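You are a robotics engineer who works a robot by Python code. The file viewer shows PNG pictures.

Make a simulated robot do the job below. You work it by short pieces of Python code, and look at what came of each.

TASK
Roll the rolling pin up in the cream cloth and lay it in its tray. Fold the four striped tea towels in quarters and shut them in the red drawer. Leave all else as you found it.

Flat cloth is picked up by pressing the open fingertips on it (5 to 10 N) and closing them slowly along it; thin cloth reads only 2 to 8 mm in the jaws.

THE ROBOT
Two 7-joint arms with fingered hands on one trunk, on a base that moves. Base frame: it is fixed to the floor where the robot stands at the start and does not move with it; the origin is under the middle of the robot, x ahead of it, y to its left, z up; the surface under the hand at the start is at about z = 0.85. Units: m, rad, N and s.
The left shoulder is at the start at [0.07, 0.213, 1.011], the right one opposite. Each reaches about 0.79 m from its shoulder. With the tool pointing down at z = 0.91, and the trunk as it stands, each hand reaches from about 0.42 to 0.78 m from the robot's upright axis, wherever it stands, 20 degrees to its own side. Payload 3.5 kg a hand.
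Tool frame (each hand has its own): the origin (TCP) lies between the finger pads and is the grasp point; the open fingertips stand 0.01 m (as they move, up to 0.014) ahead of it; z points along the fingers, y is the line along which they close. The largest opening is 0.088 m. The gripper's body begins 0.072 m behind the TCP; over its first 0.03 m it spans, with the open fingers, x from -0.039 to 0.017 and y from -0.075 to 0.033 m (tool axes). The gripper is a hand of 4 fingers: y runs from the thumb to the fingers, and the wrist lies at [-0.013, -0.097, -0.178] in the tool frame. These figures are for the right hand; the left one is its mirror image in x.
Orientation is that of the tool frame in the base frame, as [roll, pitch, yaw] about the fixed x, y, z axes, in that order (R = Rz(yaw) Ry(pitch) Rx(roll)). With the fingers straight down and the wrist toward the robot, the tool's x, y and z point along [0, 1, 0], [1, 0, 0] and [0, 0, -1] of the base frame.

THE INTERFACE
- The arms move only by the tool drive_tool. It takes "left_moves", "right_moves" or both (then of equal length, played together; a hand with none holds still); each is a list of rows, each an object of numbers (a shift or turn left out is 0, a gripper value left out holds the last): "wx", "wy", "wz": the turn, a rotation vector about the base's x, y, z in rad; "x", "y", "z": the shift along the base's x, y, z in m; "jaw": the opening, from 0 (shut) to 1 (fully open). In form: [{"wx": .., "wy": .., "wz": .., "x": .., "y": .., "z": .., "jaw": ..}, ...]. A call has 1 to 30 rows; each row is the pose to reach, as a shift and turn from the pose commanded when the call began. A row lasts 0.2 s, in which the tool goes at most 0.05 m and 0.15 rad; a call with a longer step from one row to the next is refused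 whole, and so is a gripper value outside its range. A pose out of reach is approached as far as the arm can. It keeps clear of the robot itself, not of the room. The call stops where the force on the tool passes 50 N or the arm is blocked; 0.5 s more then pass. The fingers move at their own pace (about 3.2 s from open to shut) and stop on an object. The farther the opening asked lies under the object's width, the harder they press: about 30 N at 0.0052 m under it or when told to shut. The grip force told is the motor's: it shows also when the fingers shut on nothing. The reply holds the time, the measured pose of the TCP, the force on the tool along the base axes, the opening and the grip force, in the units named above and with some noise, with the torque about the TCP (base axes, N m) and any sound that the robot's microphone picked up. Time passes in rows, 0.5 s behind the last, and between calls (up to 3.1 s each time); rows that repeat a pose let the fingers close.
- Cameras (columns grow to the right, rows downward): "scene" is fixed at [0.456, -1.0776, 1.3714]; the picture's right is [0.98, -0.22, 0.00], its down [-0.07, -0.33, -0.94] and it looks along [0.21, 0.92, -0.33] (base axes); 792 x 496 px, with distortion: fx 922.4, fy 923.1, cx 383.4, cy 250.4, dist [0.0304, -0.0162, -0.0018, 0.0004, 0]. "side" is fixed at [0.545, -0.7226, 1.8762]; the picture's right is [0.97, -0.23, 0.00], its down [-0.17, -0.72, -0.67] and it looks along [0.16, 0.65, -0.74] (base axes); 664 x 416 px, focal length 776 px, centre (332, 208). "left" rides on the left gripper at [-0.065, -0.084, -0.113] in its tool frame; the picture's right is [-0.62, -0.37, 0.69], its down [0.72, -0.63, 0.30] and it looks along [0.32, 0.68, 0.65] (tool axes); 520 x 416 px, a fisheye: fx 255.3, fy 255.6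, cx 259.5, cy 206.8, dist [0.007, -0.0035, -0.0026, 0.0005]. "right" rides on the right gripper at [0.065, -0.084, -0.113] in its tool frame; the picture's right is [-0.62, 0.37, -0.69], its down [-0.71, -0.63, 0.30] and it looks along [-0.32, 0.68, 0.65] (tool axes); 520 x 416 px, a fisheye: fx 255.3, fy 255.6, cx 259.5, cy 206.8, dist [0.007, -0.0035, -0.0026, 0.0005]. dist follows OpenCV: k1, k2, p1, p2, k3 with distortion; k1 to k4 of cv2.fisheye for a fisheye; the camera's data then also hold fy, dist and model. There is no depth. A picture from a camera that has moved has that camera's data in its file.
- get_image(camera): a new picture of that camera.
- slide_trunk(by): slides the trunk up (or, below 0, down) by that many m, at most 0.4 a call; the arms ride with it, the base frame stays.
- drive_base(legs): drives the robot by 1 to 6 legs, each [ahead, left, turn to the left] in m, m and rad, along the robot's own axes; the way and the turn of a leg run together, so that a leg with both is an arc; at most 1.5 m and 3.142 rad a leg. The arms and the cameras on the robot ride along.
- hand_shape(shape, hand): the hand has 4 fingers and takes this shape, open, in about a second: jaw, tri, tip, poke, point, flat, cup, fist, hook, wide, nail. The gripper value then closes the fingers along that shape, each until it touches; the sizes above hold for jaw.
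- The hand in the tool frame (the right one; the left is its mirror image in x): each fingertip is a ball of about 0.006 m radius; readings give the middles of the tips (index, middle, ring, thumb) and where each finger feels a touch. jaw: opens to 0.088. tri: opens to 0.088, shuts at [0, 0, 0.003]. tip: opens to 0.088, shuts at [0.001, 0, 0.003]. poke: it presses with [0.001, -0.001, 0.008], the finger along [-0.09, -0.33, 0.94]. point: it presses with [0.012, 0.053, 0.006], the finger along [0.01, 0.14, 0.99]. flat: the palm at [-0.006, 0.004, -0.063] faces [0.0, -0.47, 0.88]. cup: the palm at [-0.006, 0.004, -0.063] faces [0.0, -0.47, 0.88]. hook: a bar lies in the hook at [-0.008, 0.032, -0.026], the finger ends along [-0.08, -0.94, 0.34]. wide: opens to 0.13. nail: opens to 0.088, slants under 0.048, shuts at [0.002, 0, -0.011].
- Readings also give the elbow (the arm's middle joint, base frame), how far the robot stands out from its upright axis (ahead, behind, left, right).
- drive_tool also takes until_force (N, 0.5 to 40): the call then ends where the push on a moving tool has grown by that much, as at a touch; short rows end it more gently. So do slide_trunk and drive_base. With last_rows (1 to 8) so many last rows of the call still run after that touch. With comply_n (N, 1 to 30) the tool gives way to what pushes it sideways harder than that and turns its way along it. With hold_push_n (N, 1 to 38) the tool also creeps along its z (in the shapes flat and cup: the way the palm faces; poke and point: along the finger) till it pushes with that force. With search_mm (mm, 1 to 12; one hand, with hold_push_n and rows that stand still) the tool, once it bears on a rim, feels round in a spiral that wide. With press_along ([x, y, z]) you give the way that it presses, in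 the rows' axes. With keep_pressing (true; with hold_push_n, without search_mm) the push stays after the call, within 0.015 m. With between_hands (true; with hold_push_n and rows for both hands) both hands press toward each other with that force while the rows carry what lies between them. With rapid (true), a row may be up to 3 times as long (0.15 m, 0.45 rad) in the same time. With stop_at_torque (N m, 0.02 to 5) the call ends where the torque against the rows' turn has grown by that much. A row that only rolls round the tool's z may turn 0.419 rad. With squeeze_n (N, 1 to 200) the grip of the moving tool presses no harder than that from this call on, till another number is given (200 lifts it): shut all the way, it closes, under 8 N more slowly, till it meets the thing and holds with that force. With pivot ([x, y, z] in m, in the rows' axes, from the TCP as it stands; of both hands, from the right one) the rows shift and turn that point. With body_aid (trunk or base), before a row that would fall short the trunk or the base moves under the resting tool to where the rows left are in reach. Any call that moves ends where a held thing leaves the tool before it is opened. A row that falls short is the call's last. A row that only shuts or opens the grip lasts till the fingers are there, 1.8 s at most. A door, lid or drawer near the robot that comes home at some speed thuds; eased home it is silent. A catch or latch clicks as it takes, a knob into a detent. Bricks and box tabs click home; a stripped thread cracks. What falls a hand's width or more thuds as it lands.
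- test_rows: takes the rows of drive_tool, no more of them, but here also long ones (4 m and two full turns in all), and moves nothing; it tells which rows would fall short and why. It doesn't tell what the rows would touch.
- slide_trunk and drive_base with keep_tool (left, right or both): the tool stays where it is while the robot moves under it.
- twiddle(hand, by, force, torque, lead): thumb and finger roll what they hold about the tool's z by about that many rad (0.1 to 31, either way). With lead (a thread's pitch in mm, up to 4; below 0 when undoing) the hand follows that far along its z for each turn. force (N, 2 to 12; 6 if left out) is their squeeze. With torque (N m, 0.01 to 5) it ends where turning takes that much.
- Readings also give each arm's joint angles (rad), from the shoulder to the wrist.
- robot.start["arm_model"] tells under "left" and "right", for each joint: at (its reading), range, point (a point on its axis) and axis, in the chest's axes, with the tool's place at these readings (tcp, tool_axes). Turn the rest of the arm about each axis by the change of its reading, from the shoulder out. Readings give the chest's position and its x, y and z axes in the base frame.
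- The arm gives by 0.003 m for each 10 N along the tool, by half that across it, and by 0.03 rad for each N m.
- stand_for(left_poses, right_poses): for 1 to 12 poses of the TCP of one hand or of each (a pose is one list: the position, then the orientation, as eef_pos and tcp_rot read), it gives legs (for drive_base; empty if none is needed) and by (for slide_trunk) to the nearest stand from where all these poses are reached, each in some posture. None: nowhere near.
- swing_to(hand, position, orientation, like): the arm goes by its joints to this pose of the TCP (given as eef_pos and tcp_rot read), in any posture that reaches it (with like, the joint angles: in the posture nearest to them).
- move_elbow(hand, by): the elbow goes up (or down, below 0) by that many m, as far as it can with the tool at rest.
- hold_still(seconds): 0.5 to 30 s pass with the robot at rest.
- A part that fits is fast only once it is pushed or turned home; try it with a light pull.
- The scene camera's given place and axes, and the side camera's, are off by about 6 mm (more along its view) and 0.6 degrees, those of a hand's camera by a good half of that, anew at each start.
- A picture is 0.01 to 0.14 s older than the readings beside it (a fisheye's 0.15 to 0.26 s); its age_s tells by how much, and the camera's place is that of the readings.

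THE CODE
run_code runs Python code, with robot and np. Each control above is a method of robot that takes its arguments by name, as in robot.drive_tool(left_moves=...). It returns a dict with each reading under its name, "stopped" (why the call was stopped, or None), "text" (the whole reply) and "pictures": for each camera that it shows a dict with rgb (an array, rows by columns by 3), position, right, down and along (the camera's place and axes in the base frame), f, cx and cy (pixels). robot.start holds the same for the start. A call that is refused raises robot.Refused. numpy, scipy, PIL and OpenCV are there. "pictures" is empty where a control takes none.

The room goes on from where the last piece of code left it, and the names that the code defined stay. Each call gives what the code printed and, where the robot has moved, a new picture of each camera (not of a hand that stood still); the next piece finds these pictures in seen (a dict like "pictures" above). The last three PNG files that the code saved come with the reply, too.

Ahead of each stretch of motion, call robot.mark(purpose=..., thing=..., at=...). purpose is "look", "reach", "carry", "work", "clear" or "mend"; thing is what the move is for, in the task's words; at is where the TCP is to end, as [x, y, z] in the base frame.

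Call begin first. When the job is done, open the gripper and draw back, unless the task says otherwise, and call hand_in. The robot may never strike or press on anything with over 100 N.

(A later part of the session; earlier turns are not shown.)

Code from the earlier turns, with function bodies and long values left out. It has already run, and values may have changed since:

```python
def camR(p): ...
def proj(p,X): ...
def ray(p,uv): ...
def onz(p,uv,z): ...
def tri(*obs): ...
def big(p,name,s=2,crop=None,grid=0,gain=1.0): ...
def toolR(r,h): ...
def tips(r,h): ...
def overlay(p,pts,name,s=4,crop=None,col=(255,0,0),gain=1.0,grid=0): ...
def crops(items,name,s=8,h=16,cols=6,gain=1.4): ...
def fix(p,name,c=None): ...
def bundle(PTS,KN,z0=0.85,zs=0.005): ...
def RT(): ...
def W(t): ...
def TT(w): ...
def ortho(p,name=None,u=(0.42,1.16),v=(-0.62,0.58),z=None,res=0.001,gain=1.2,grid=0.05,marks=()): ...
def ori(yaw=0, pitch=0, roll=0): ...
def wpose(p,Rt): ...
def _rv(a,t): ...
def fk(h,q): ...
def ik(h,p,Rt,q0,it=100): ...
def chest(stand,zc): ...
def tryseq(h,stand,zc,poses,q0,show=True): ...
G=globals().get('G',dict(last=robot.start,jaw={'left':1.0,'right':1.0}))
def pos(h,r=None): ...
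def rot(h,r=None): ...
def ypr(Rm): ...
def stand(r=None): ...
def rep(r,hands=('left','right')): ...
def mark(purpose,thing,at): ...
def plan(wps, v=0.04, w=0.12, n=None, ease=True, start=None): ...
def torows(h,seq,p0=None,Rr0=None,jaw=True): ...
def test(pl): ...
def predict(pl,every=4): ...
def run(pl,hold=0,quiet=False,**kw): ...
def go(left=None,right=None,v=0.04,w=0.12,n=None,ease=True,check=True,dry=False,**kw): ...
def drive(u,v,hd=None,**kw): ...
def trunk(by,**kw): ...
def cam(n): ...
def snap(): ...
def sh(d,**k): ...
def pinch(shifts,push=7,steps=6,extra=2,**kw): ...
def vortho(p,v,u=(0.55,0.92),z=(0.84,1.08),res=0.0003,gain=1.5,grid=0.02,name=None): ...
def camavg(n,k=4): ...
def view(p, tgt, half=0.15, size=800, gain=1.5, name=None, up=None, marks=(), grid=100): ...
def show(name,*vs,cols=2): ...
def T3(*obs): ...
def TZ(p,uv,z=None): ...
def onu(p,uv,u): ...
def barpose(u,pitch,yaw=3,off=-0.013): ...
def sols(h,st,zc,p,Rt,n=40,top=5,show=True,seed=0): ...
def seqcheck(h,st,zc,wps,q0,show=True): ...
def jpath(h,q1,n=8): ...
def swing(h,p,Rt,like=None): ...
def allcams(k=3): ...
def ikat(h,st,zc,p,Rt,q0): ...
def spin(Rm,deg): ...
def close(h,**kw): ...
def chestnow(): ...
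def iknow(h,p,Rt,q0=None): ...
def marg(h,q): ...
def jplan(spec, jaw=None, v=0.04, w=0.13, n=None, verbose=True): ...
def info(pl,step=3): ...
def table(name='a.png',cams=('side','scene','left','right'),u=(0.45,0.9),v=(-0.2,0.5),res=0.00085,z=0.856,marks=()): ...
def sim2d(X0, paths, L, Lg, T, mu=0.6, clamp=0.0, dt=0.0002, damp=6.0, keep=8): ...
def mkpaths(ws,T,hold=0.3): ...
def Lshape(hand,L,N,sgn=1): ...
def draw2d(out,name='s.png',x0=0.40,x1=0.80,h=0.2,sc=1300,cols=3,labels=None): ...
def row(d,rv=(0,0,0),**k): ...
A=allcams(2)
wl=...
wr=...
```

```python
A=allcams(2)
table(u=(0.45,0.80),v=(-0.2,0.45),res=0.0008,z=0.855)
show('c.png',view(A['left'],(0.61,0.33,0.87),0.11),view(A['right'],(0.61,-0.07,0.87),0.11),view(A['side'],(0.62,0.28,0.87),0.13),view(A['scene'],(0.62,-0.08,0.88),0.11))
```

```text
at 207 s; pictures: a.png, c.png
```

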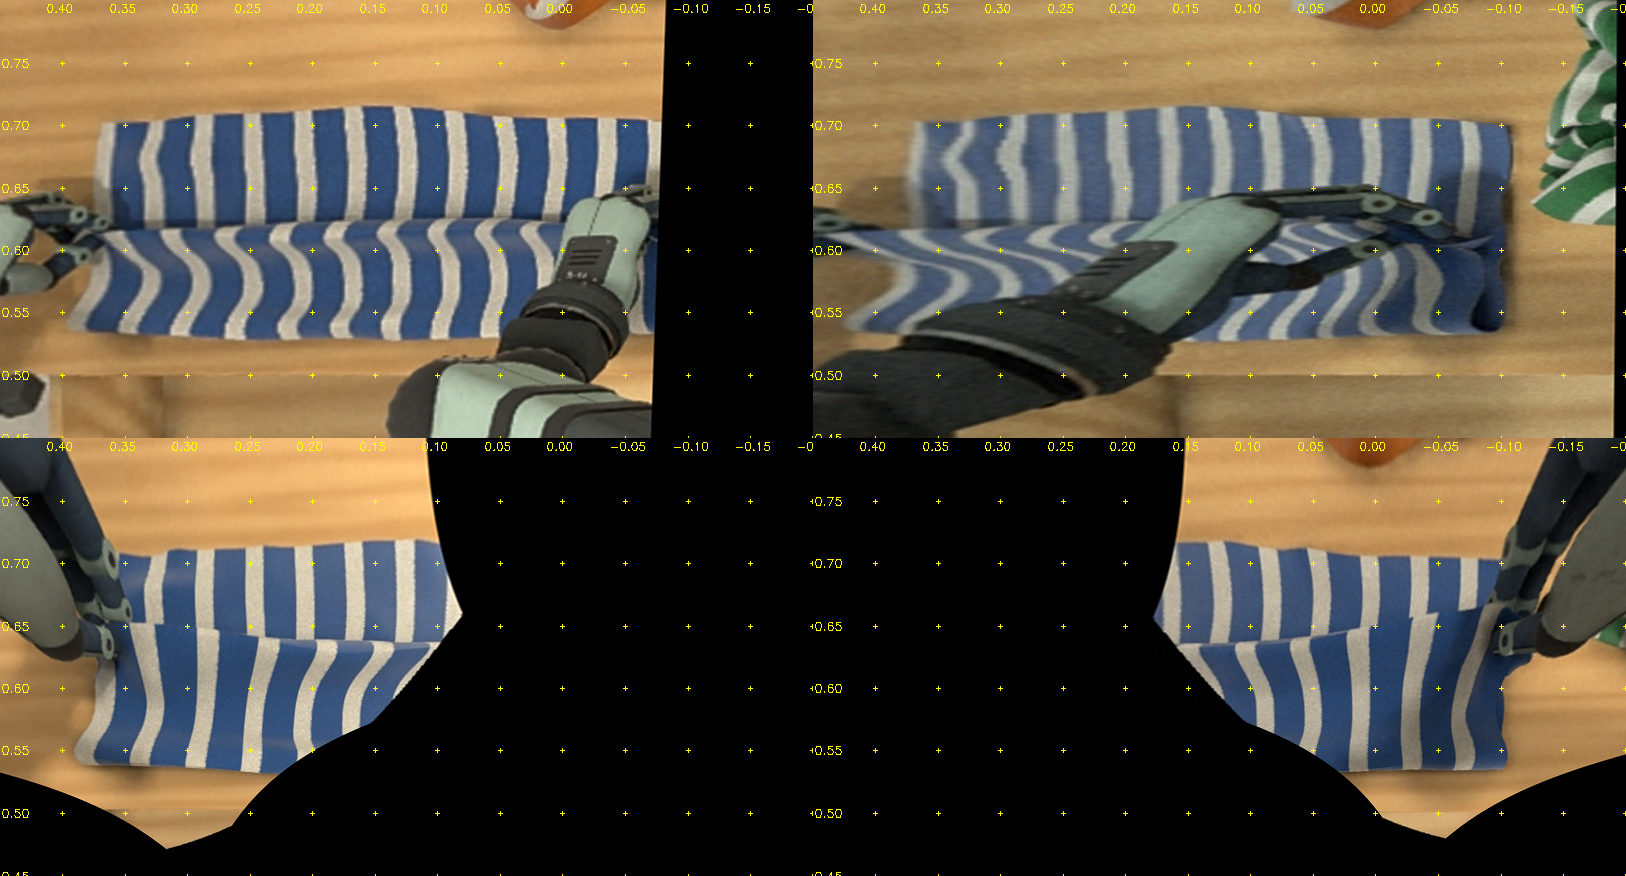

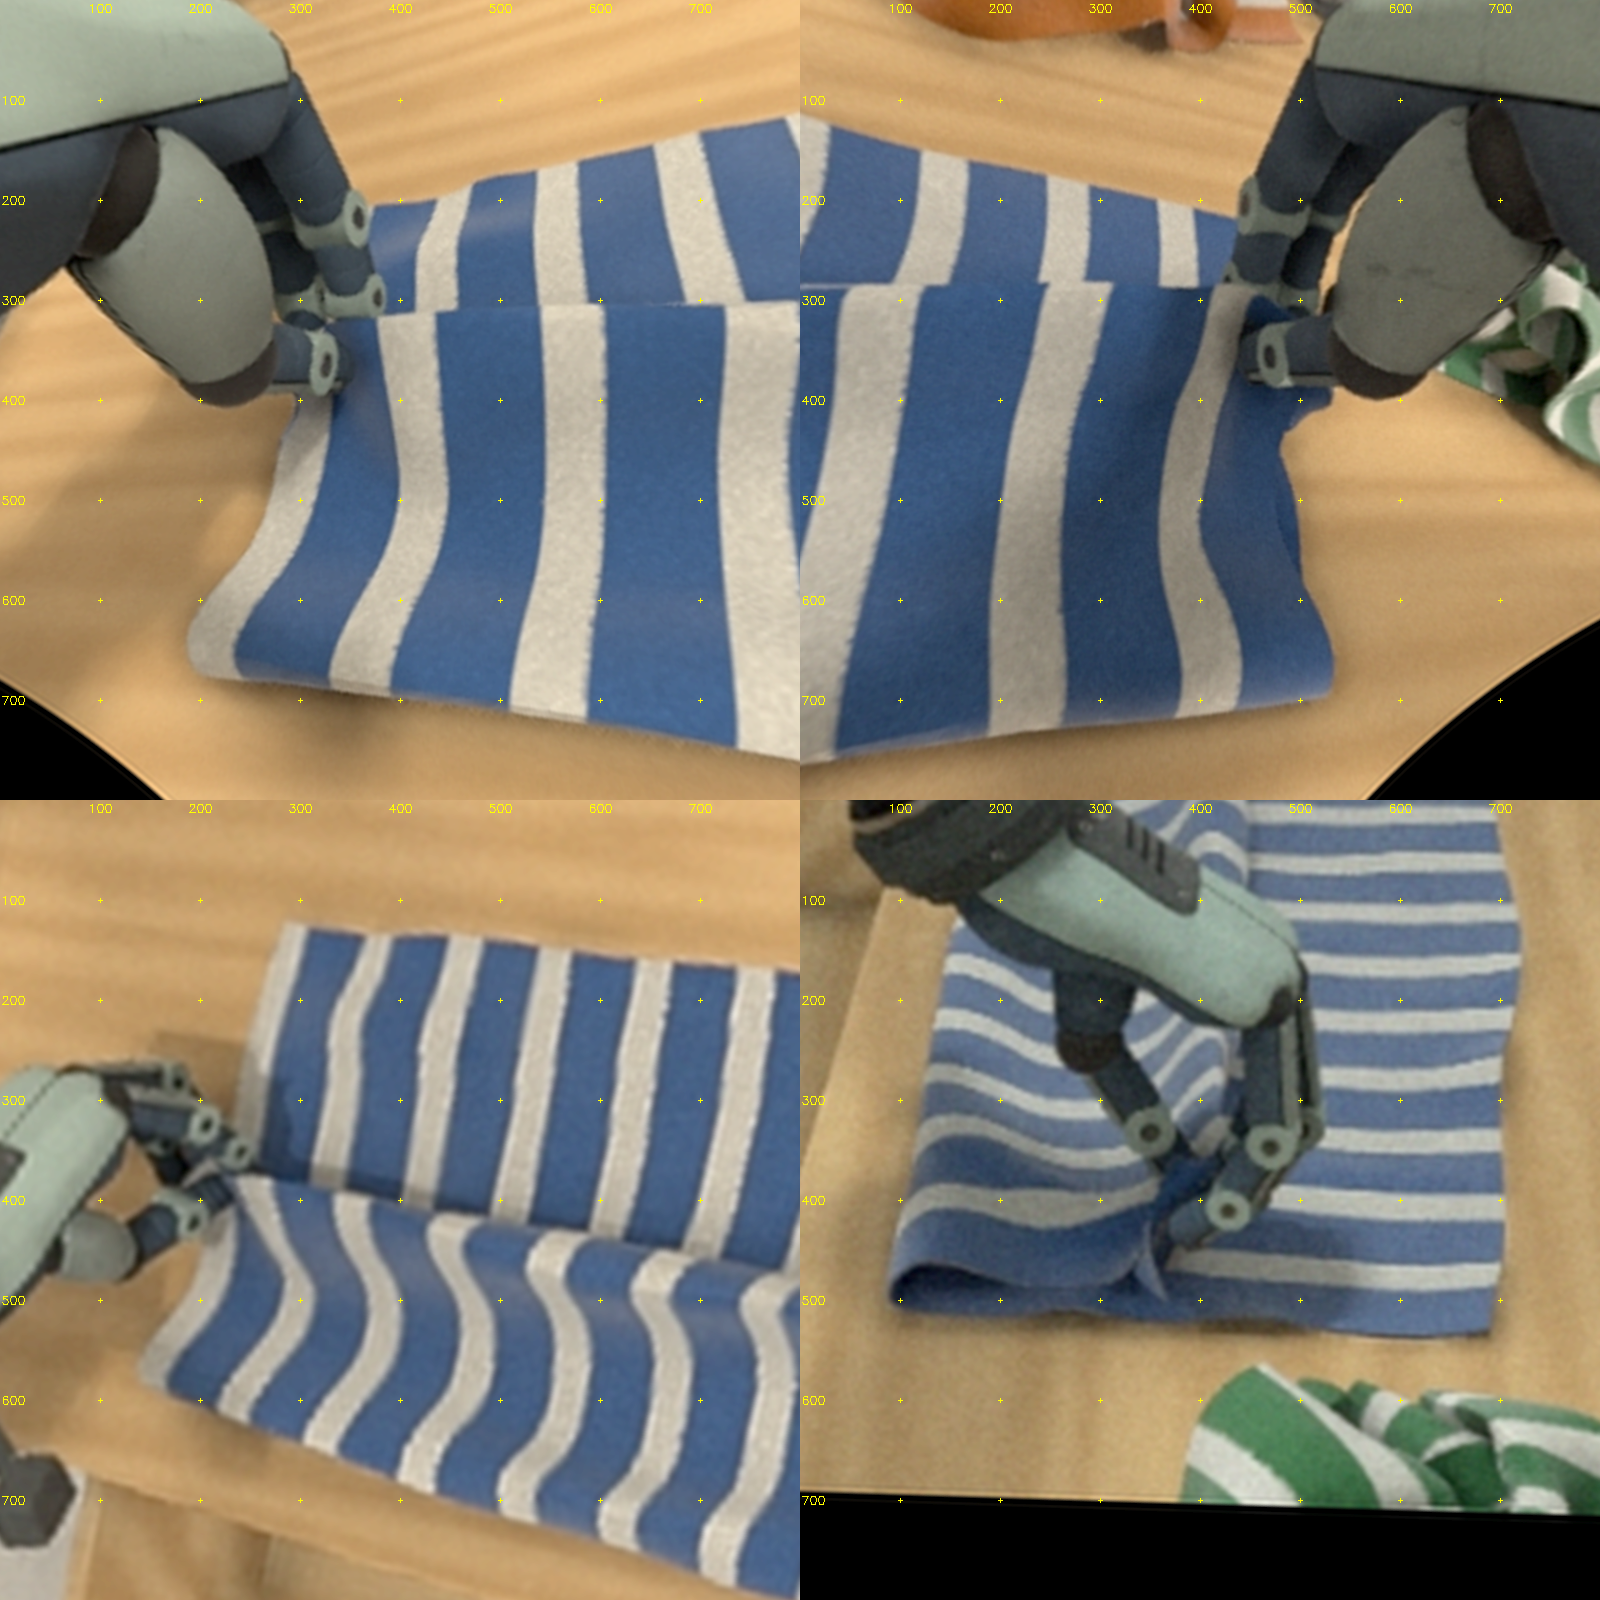

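```python
mark('work','blue striped tea towel',(0.648,-0.085,0.866))
wl=[((0.630,0.344,0.902),ori(0,0,0)),((0.653,0.344,0.895),ori(0,2,0)),((0.647,0.344,0.869),ori(0,0,0))]
wr=[((0.632,-0.085,0.900),ori(2,0,0)),((0.654,-0.085,0.893),ori(2,2,0)),((0.648,-0.085,0.866),ori(2,0,0))]
r=go(left=wl,right=wr,v=0.015)
```

```text
t=208.8 stopped: None | stand [ 0.127  0.038 11.715] zc 1.203
   * left joints allow a turn about the tool's z of : [1.92, -1.745]
   * right joints allow a turn about the tool's z of : [3.491, -4.014]
   left [0.647  0.3429 0.8696] ypr [0.1 0.1 0. ] w 0.0046 g 29.9 F [ 0.2 -1.   0.9] elb [0.4  0.39 1.3 ] q [ 2.03  0.29  0.23  1.7   0.07  0.27 -0.47]
   right [ 0.648  -0.0854  0.8653] ypr [1.8 0.2 0.1] w 0.0063 g 29.9 F [-0.8  1.2  0.2] elb [ 0.49 -0.31  1.22] q [ 1.72  0.81  0.98  2.03  0.89  0.74 -0.33]
at 209 s; pictures: scene, right, left, side
```

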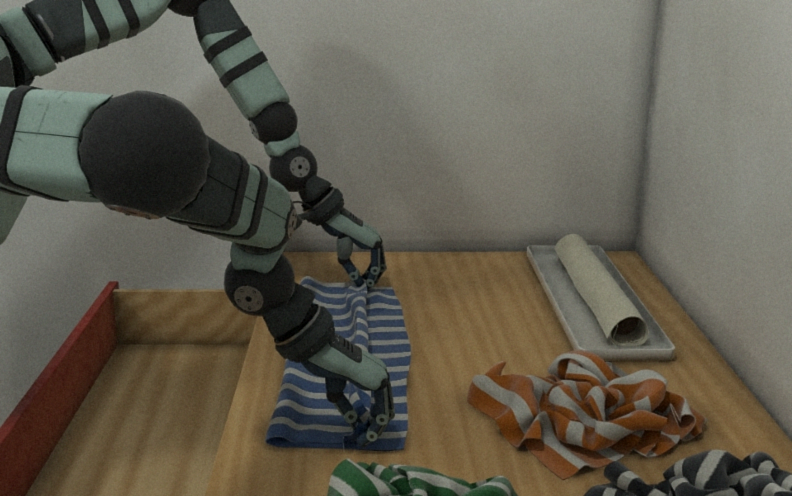

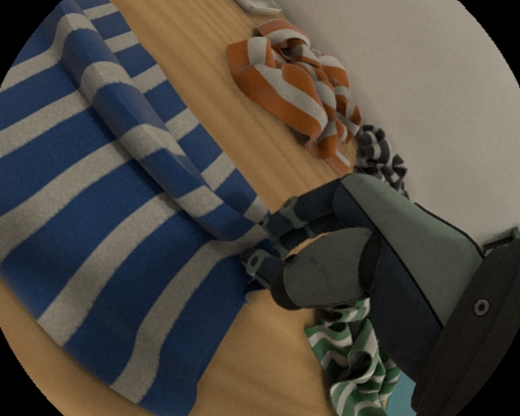

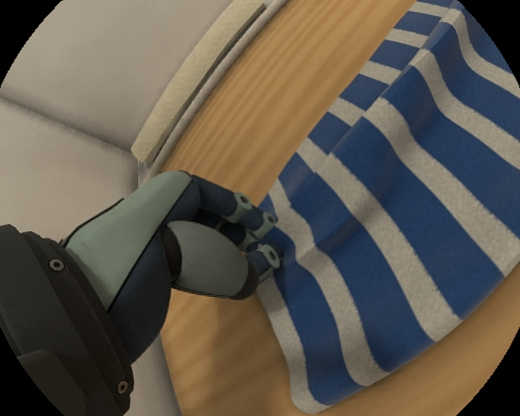

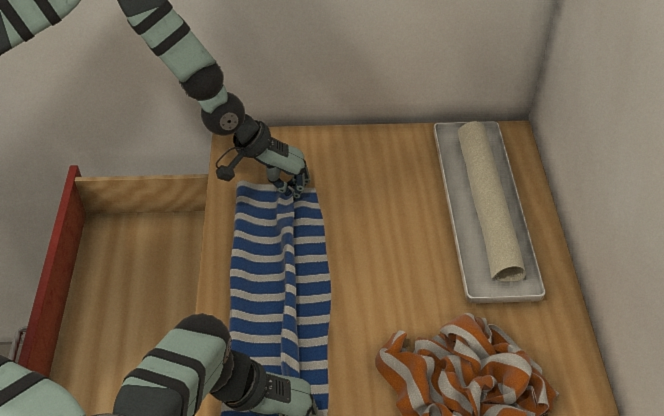

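```python
A=allcams(2)
table(u=(0.45,0.80),v=(-0.2,0.45),res=0.0008,z=0.855)
show('c.png',view(A['side'],(0.64,0.22,0.87),0.15),view(A['scene'],(0.64,-0.05,0.88),0.11))
```

```text
at 209 s; pictures: a.png, c.png
```

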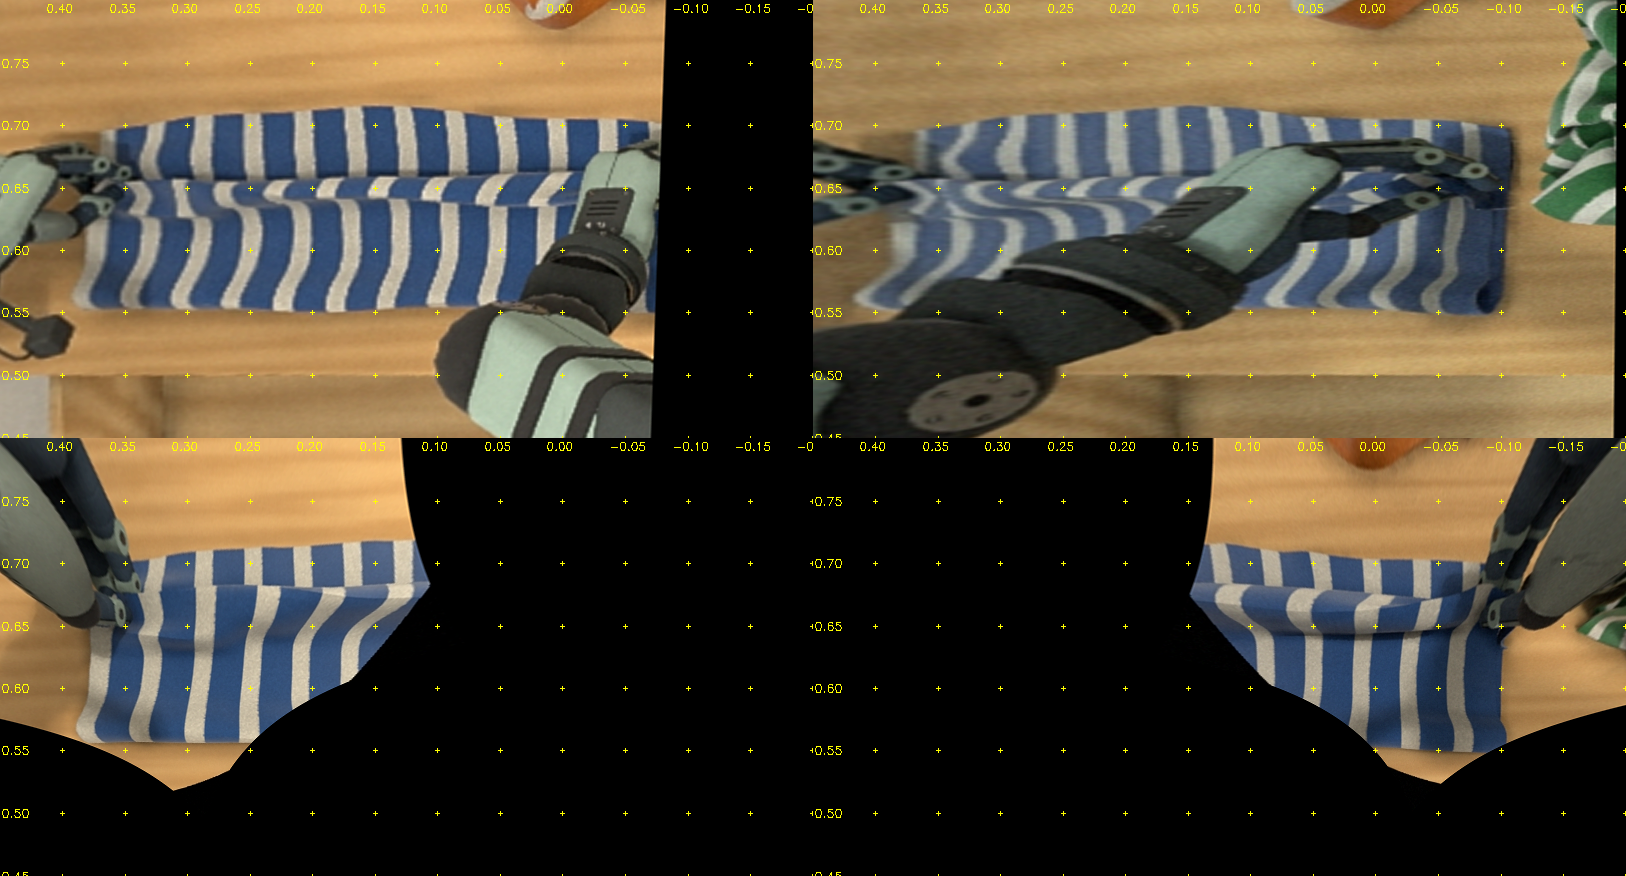

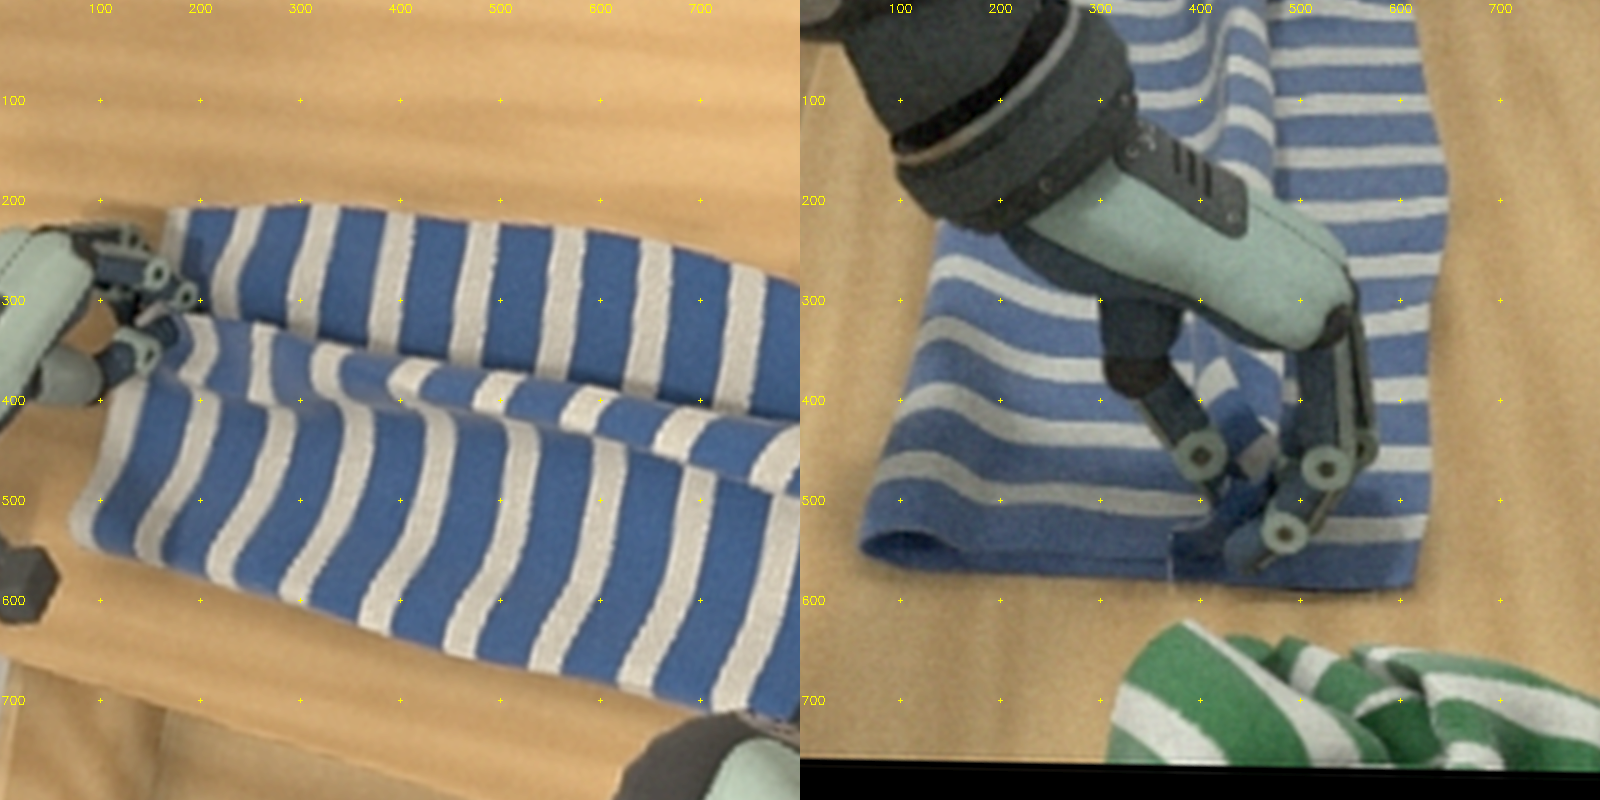

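```python
mark('clear','blue striped tea towel',(0.668,-0.087,0.895))
wl=[((0.648,0.344,0.893),ori(0,14,0),0.0),((0.652,0.344,0.894),ori(0,16,0),0.08),((0.668,0.345,0.897),ori(0,16,0),0.42)]
wr=[((0.649,-0.086,0.890),ori(2,14,0),0.0),((0.653,-0.086,0.891),ori(2,16,0),0.08),((0.669,-0.087,0.894),ori(2,16,0),0.42)]
r=go(left=wl,right=wr,n=10)
```

```text
t=211.6 stopped: None | stand [ 0.127  0.038 11.715] zc 1.203
   * left joints allow a turn about the tool's z of : [4.014, -2.269]
   * right joints allow a turn about the tool's z of : [0.0, 0.0]
   left [0.6687 0.346  0.8964] ypr [-0.  16.  -0.1] w 0.0323 g 0.1 F [-0.2 -0.6  0.2] elb [0.39 0.41 1.3 ] q [ 2.03  0.36  0.2   1.78 -0.14  0.57 -0.61]
   right [ 0.6684 -0.0869  0.8945] ypr [ 2.  15.7  0.3] w 0.0337 g 0.1 F [-1.   0.9 -0.5] elb [ 0.49 -0.32  1.22] q [ 1.75  0.85  0.88  2.13  0.66  1.05 -0.46]
at 212 s; pictures: scene, right, left, side
```

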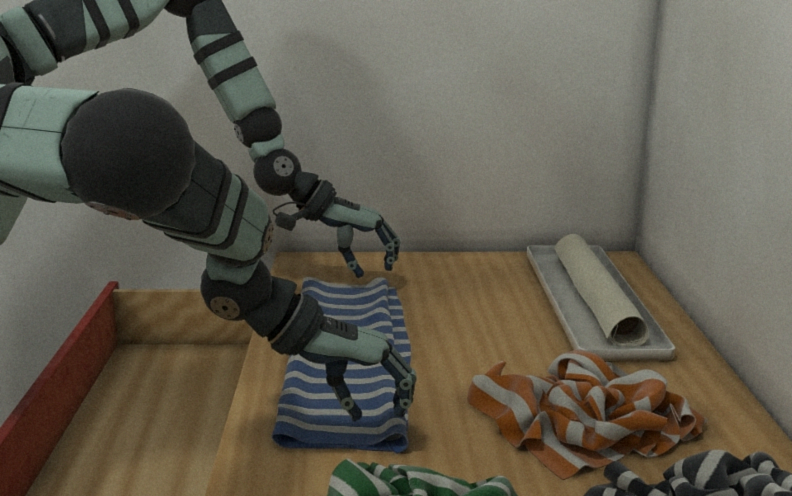

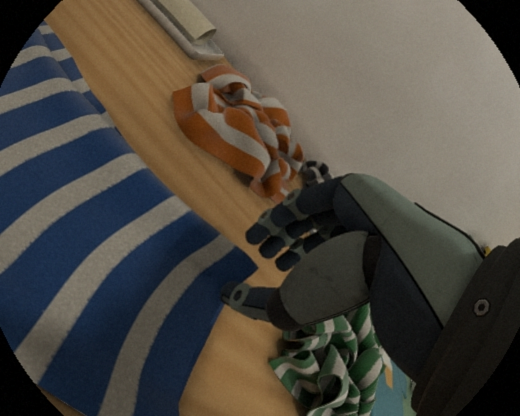

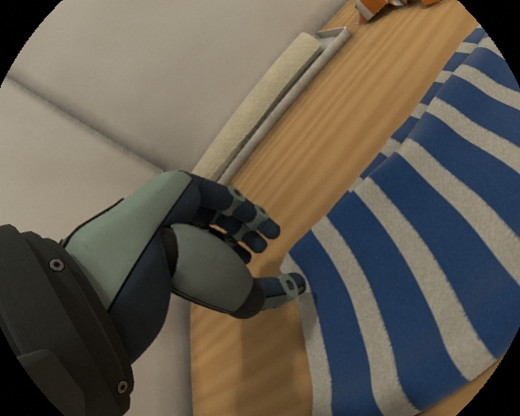

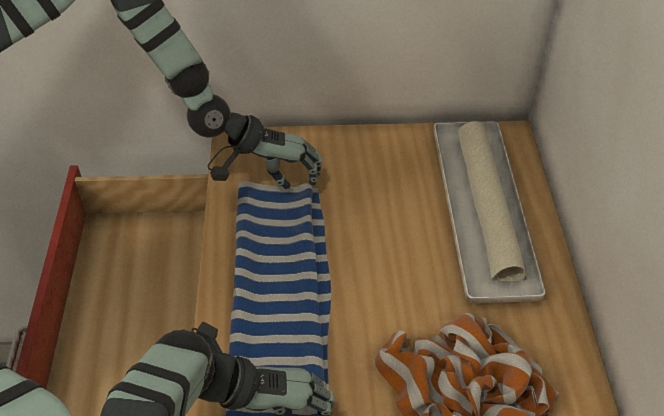

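```python
A=allcams(2)
table(u=(0.45,0.80),v=(-0.2,0.45),res=0.0008,z=0.857)
show('c.png',view(A['side'],(0.64,0.22,0.87),0.15),view(A['scene'],(0.64,-0.05,0.88),0.11))
```

```text
at 212 s; pictures: a.png, c.png
```

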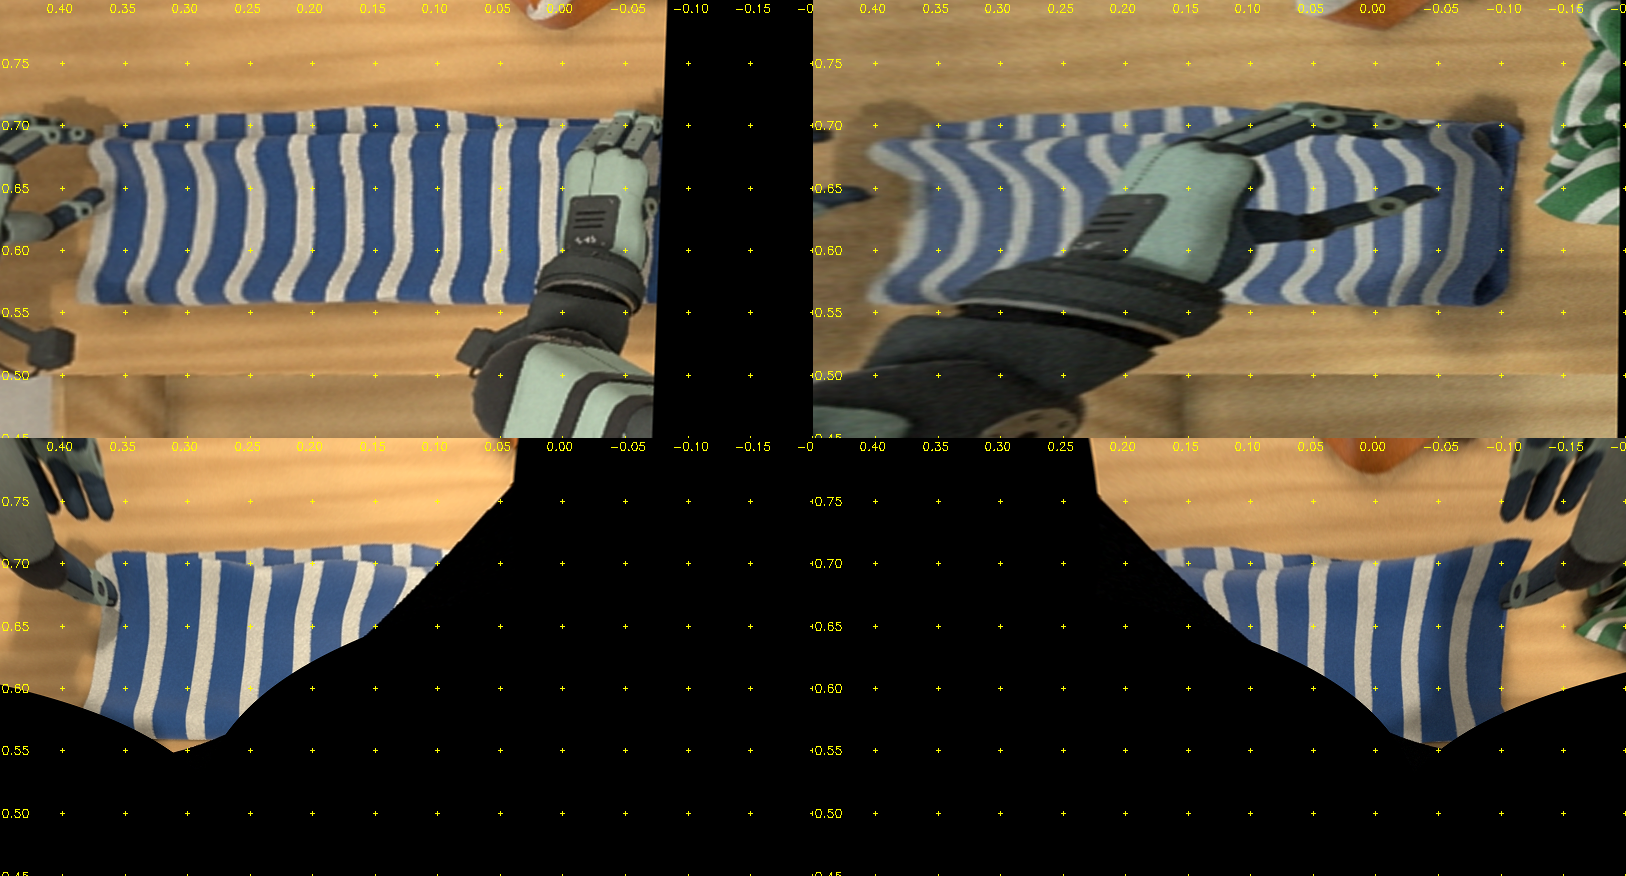

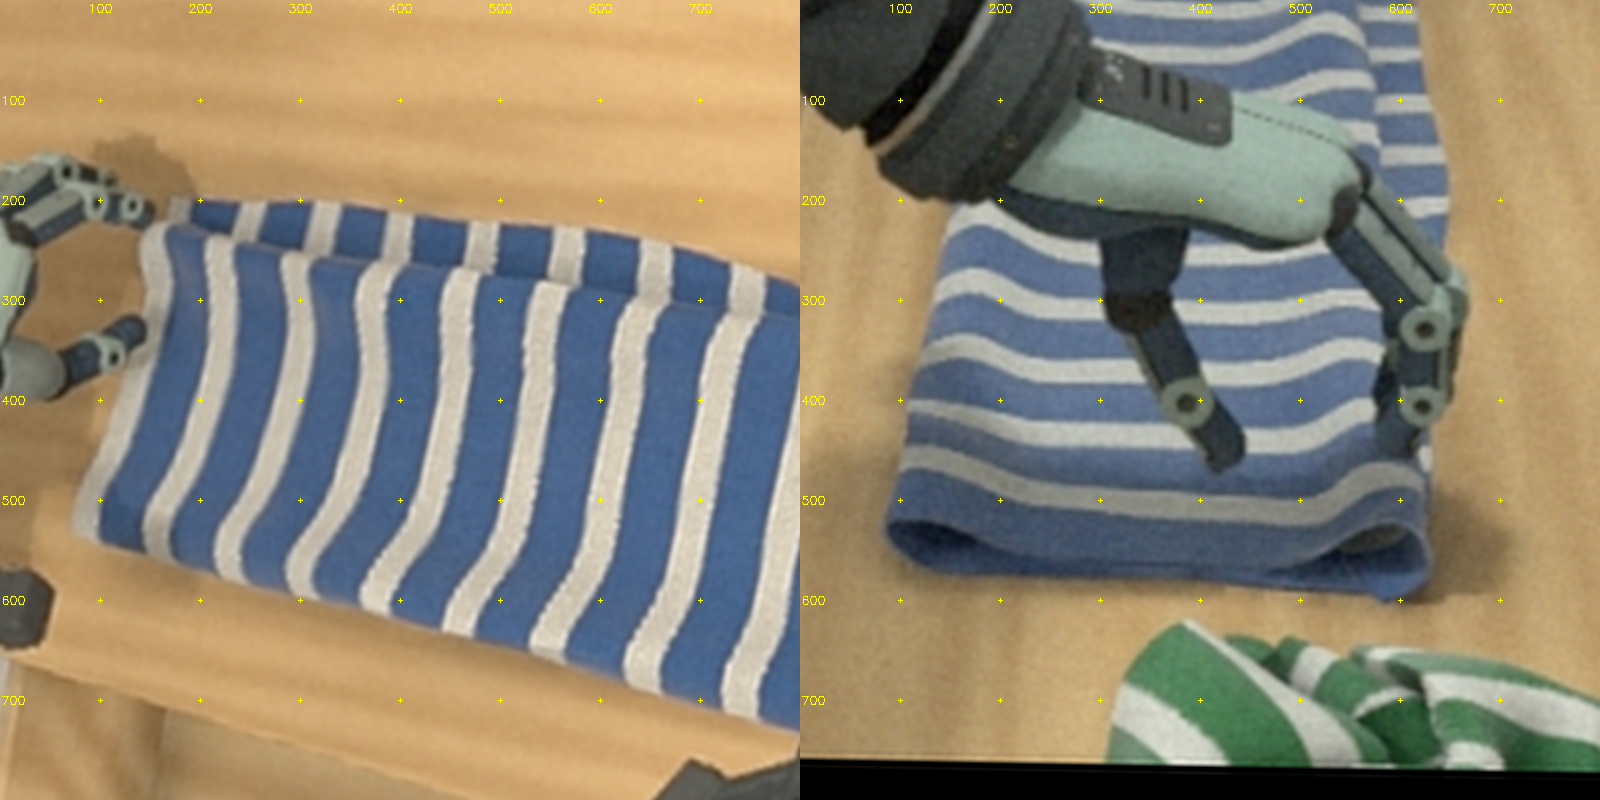

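```python
wl=[((0.668,0.315,0.925),ori(-14,12,0),0.5),((0.640,0.175,0.925),ori(-72,3,0),0.8),((0.631,0.136,0.895),ori(-90,1,0),0.85),((0.630,0.134,0.868),ori(-90,1,0),0.85)]
wr=[((0.69,-0.10,0.935),ori(5,13,0),0.45),((0.755,-0.145,0.985),ori(17,5,0),0.6),((0.79,-0.168,0.988),ori(23,1,0),0.7),((0.80,-0.175,0.985),ori(25,0,0),0.70)]
mark('reach','blue striped tea towel',(0.630,0.134,0.868))
r=go(left=wl,right=wr,v=0.035)
```

```text
t=215.4 stopped: None | stand [ 0.127  0.038 11.715] zc 1.203
   * left joints allow a turn about the tool's z of : [0.873, -2.618]
   * right joints allow a turn about the tool's z of : [1.745, -1.047]
   left [0.6295 0.1335 0.8674] ypr [-89.9   1.    0.1] w 0.0752 g 0.0 F [-0.4 -0.5  0.2] elb [0.44 0.3  1.25] q [ 1.82 -0.06  0.21  1.21 -0.58 -0.59 -1.32]
   right [ 0.8    -0.1762  0.985 ] ypr [25.3  0.4 -0.1] w 0.0617 g 0.0 F [-0.7  0.9 -0.4] elb [ 0.47 -0.33  1.27] q [ 1.99  0.9   0.91  1.39  0.65 -0.12 -1.22]
at 215 s; pictures: scene, right, left, side
```

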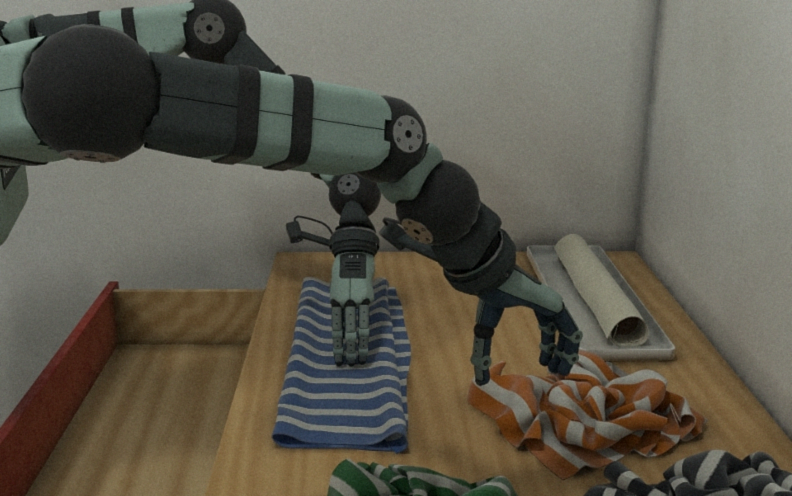

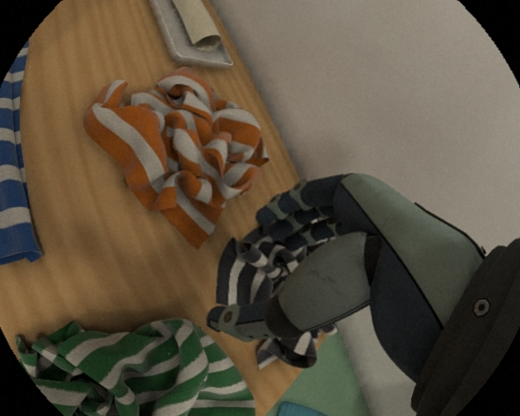

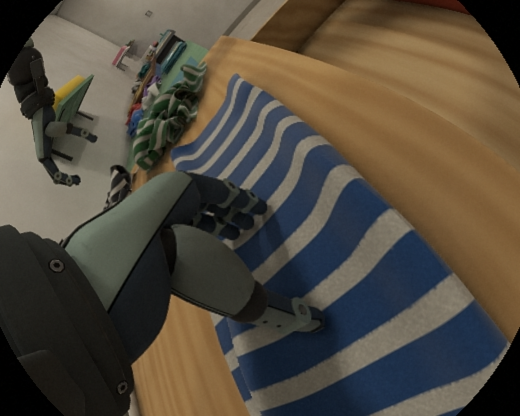

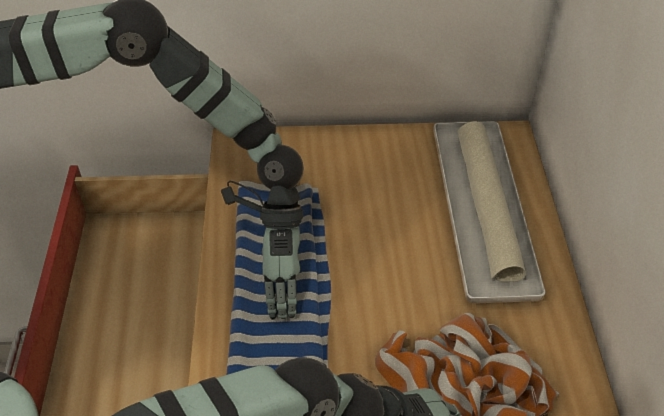

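```python
mark('work','blue striped tea towel',(0.630,0.134,0.865))
j0=G['jaw']['left']; rows=[sh((0,0,0),jaw=j0)]*2+[sh((0,0,0),jaw=j0*(1-(i+1)/15)) for i in range(15)]+[sh((0,0,0),jaw=0.0)]*2
r=robot.drive_tool(left_moves=rows,hold_push_n=8); G['jaw']['left']=0.0; rep(r,['left'])
```

```text
t=224.5 stopped: None | stand [ 0.127  0.038 11.715] zc 1.203
   * left_mean force : [-0.45, -0.91, 7.31]
   * right_mean force : [-0.57, 0.89, -0.68]
   * left joints allow a turn about the tool's z of : [0.873, -2.618]
   left [0.6306 0.1315 0.8646] ypr [-90.    1.4   0.3] w 0.0073 g 29.9 F [ 0.4 -0.7  8.8] elb [0.45 0.29 1.24] q [ 1.8  -0.06  0.21  1.19 -0.59 -0.59 -1.32]
at 225 s; pictures: scene, left, side
```

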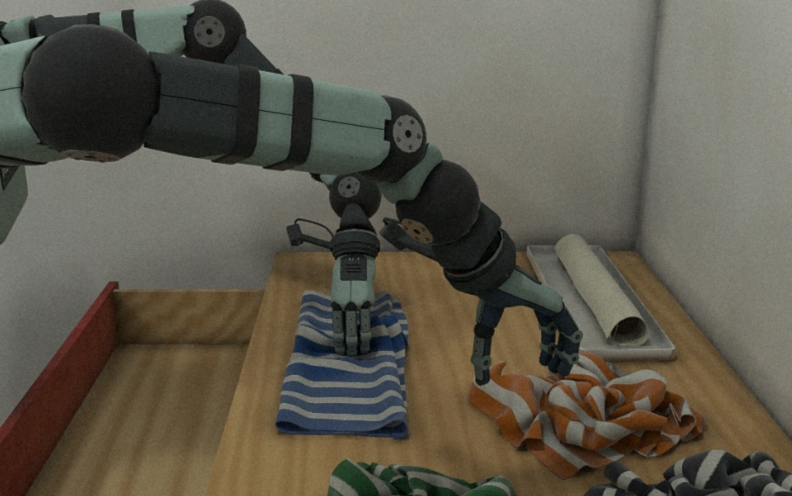

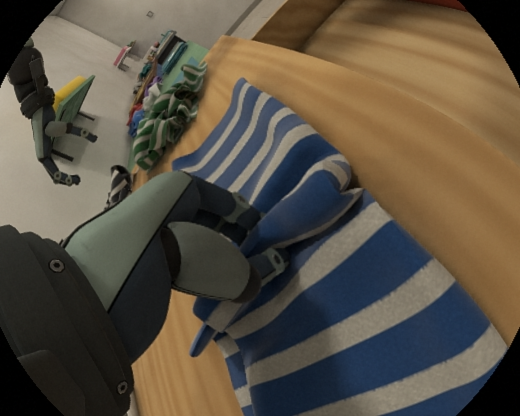

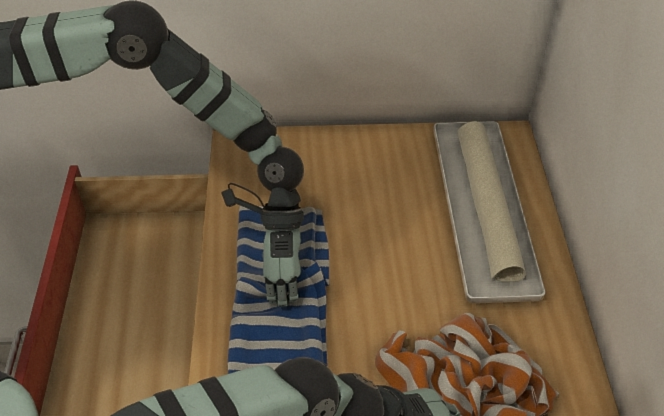

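```python
A=allcams(2)
show('c.png',view(A['side'],(0.63,0.134,0.87),0.2),view(A['scene'],(0.63,0.134,0.88),0.14),view(A['left'],(0.62,0.134,0.87),0.12),view(A['right'],(0.66,0.08,0.87),0.15))
```

```text
at 225 s; pictures: c.png
```

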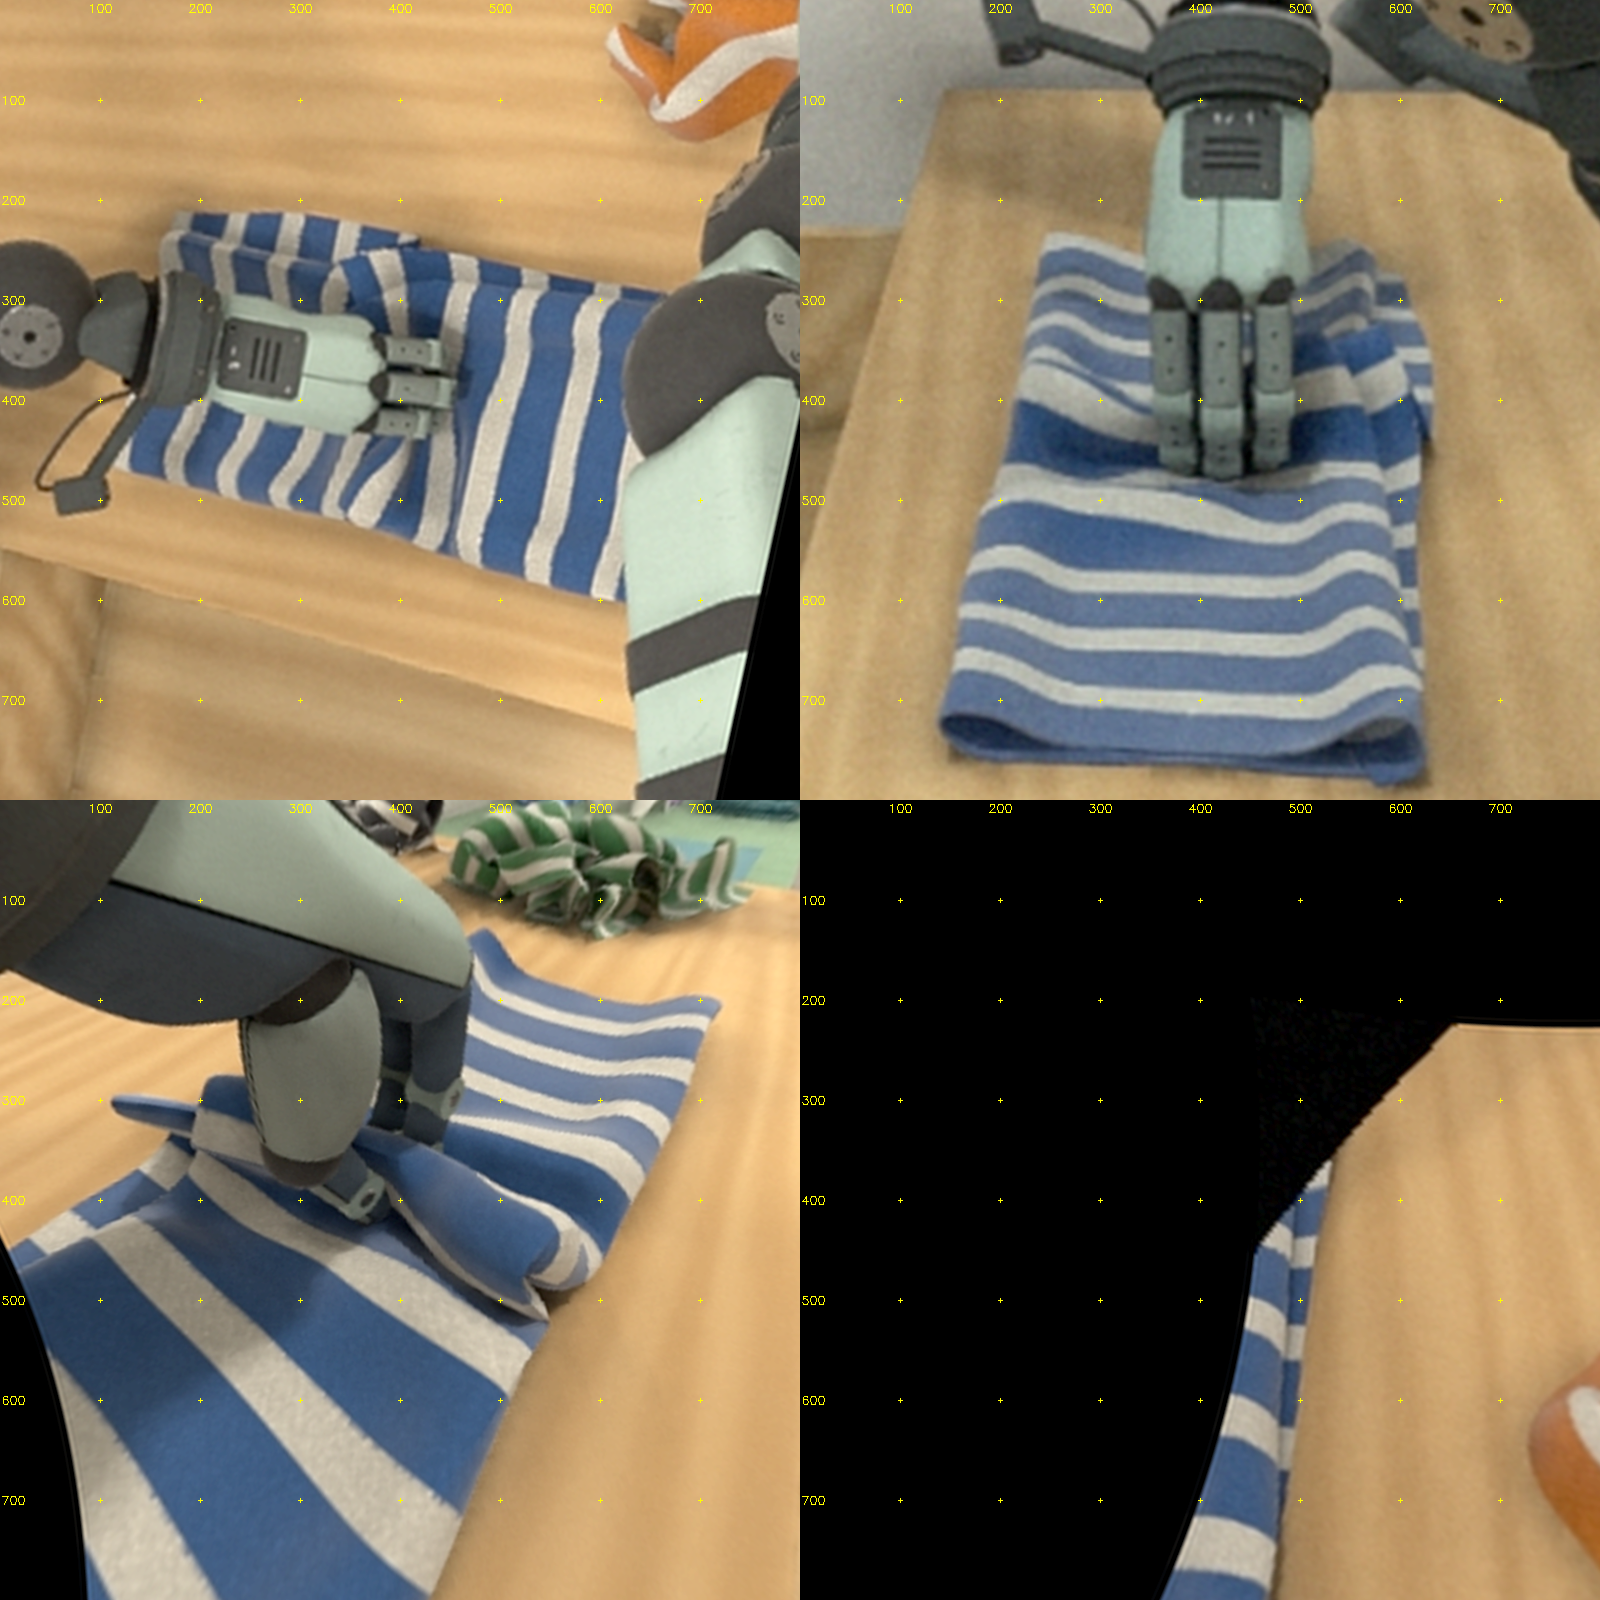

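```python
mark('carry','blue striped tea towel',(0.63,0.134,1.12))
r=go(left=[((0.630,0.133,0.96),ori(-90,0,0),0.0)],v=0.022)
```

```text
t=226.3 stopped: None | stand [ 0.127  0.038 11.715] zc 1.203
   * left joints allow a turn about the tool's z of : [1.571, -1.571]
   left [0.6293 0.1345 0.9562] ypr [-89.8  -0.5  -0.1] w 0.0053 g 30.1 F [ 0.1 -0.3 -0.4] elb [0.43 0.29 1.32] q [ 2.06 -0.05  0.23  1.34 -0.6  -0.66 -1.22]
at 226 s; pictures: scene, left, side
```

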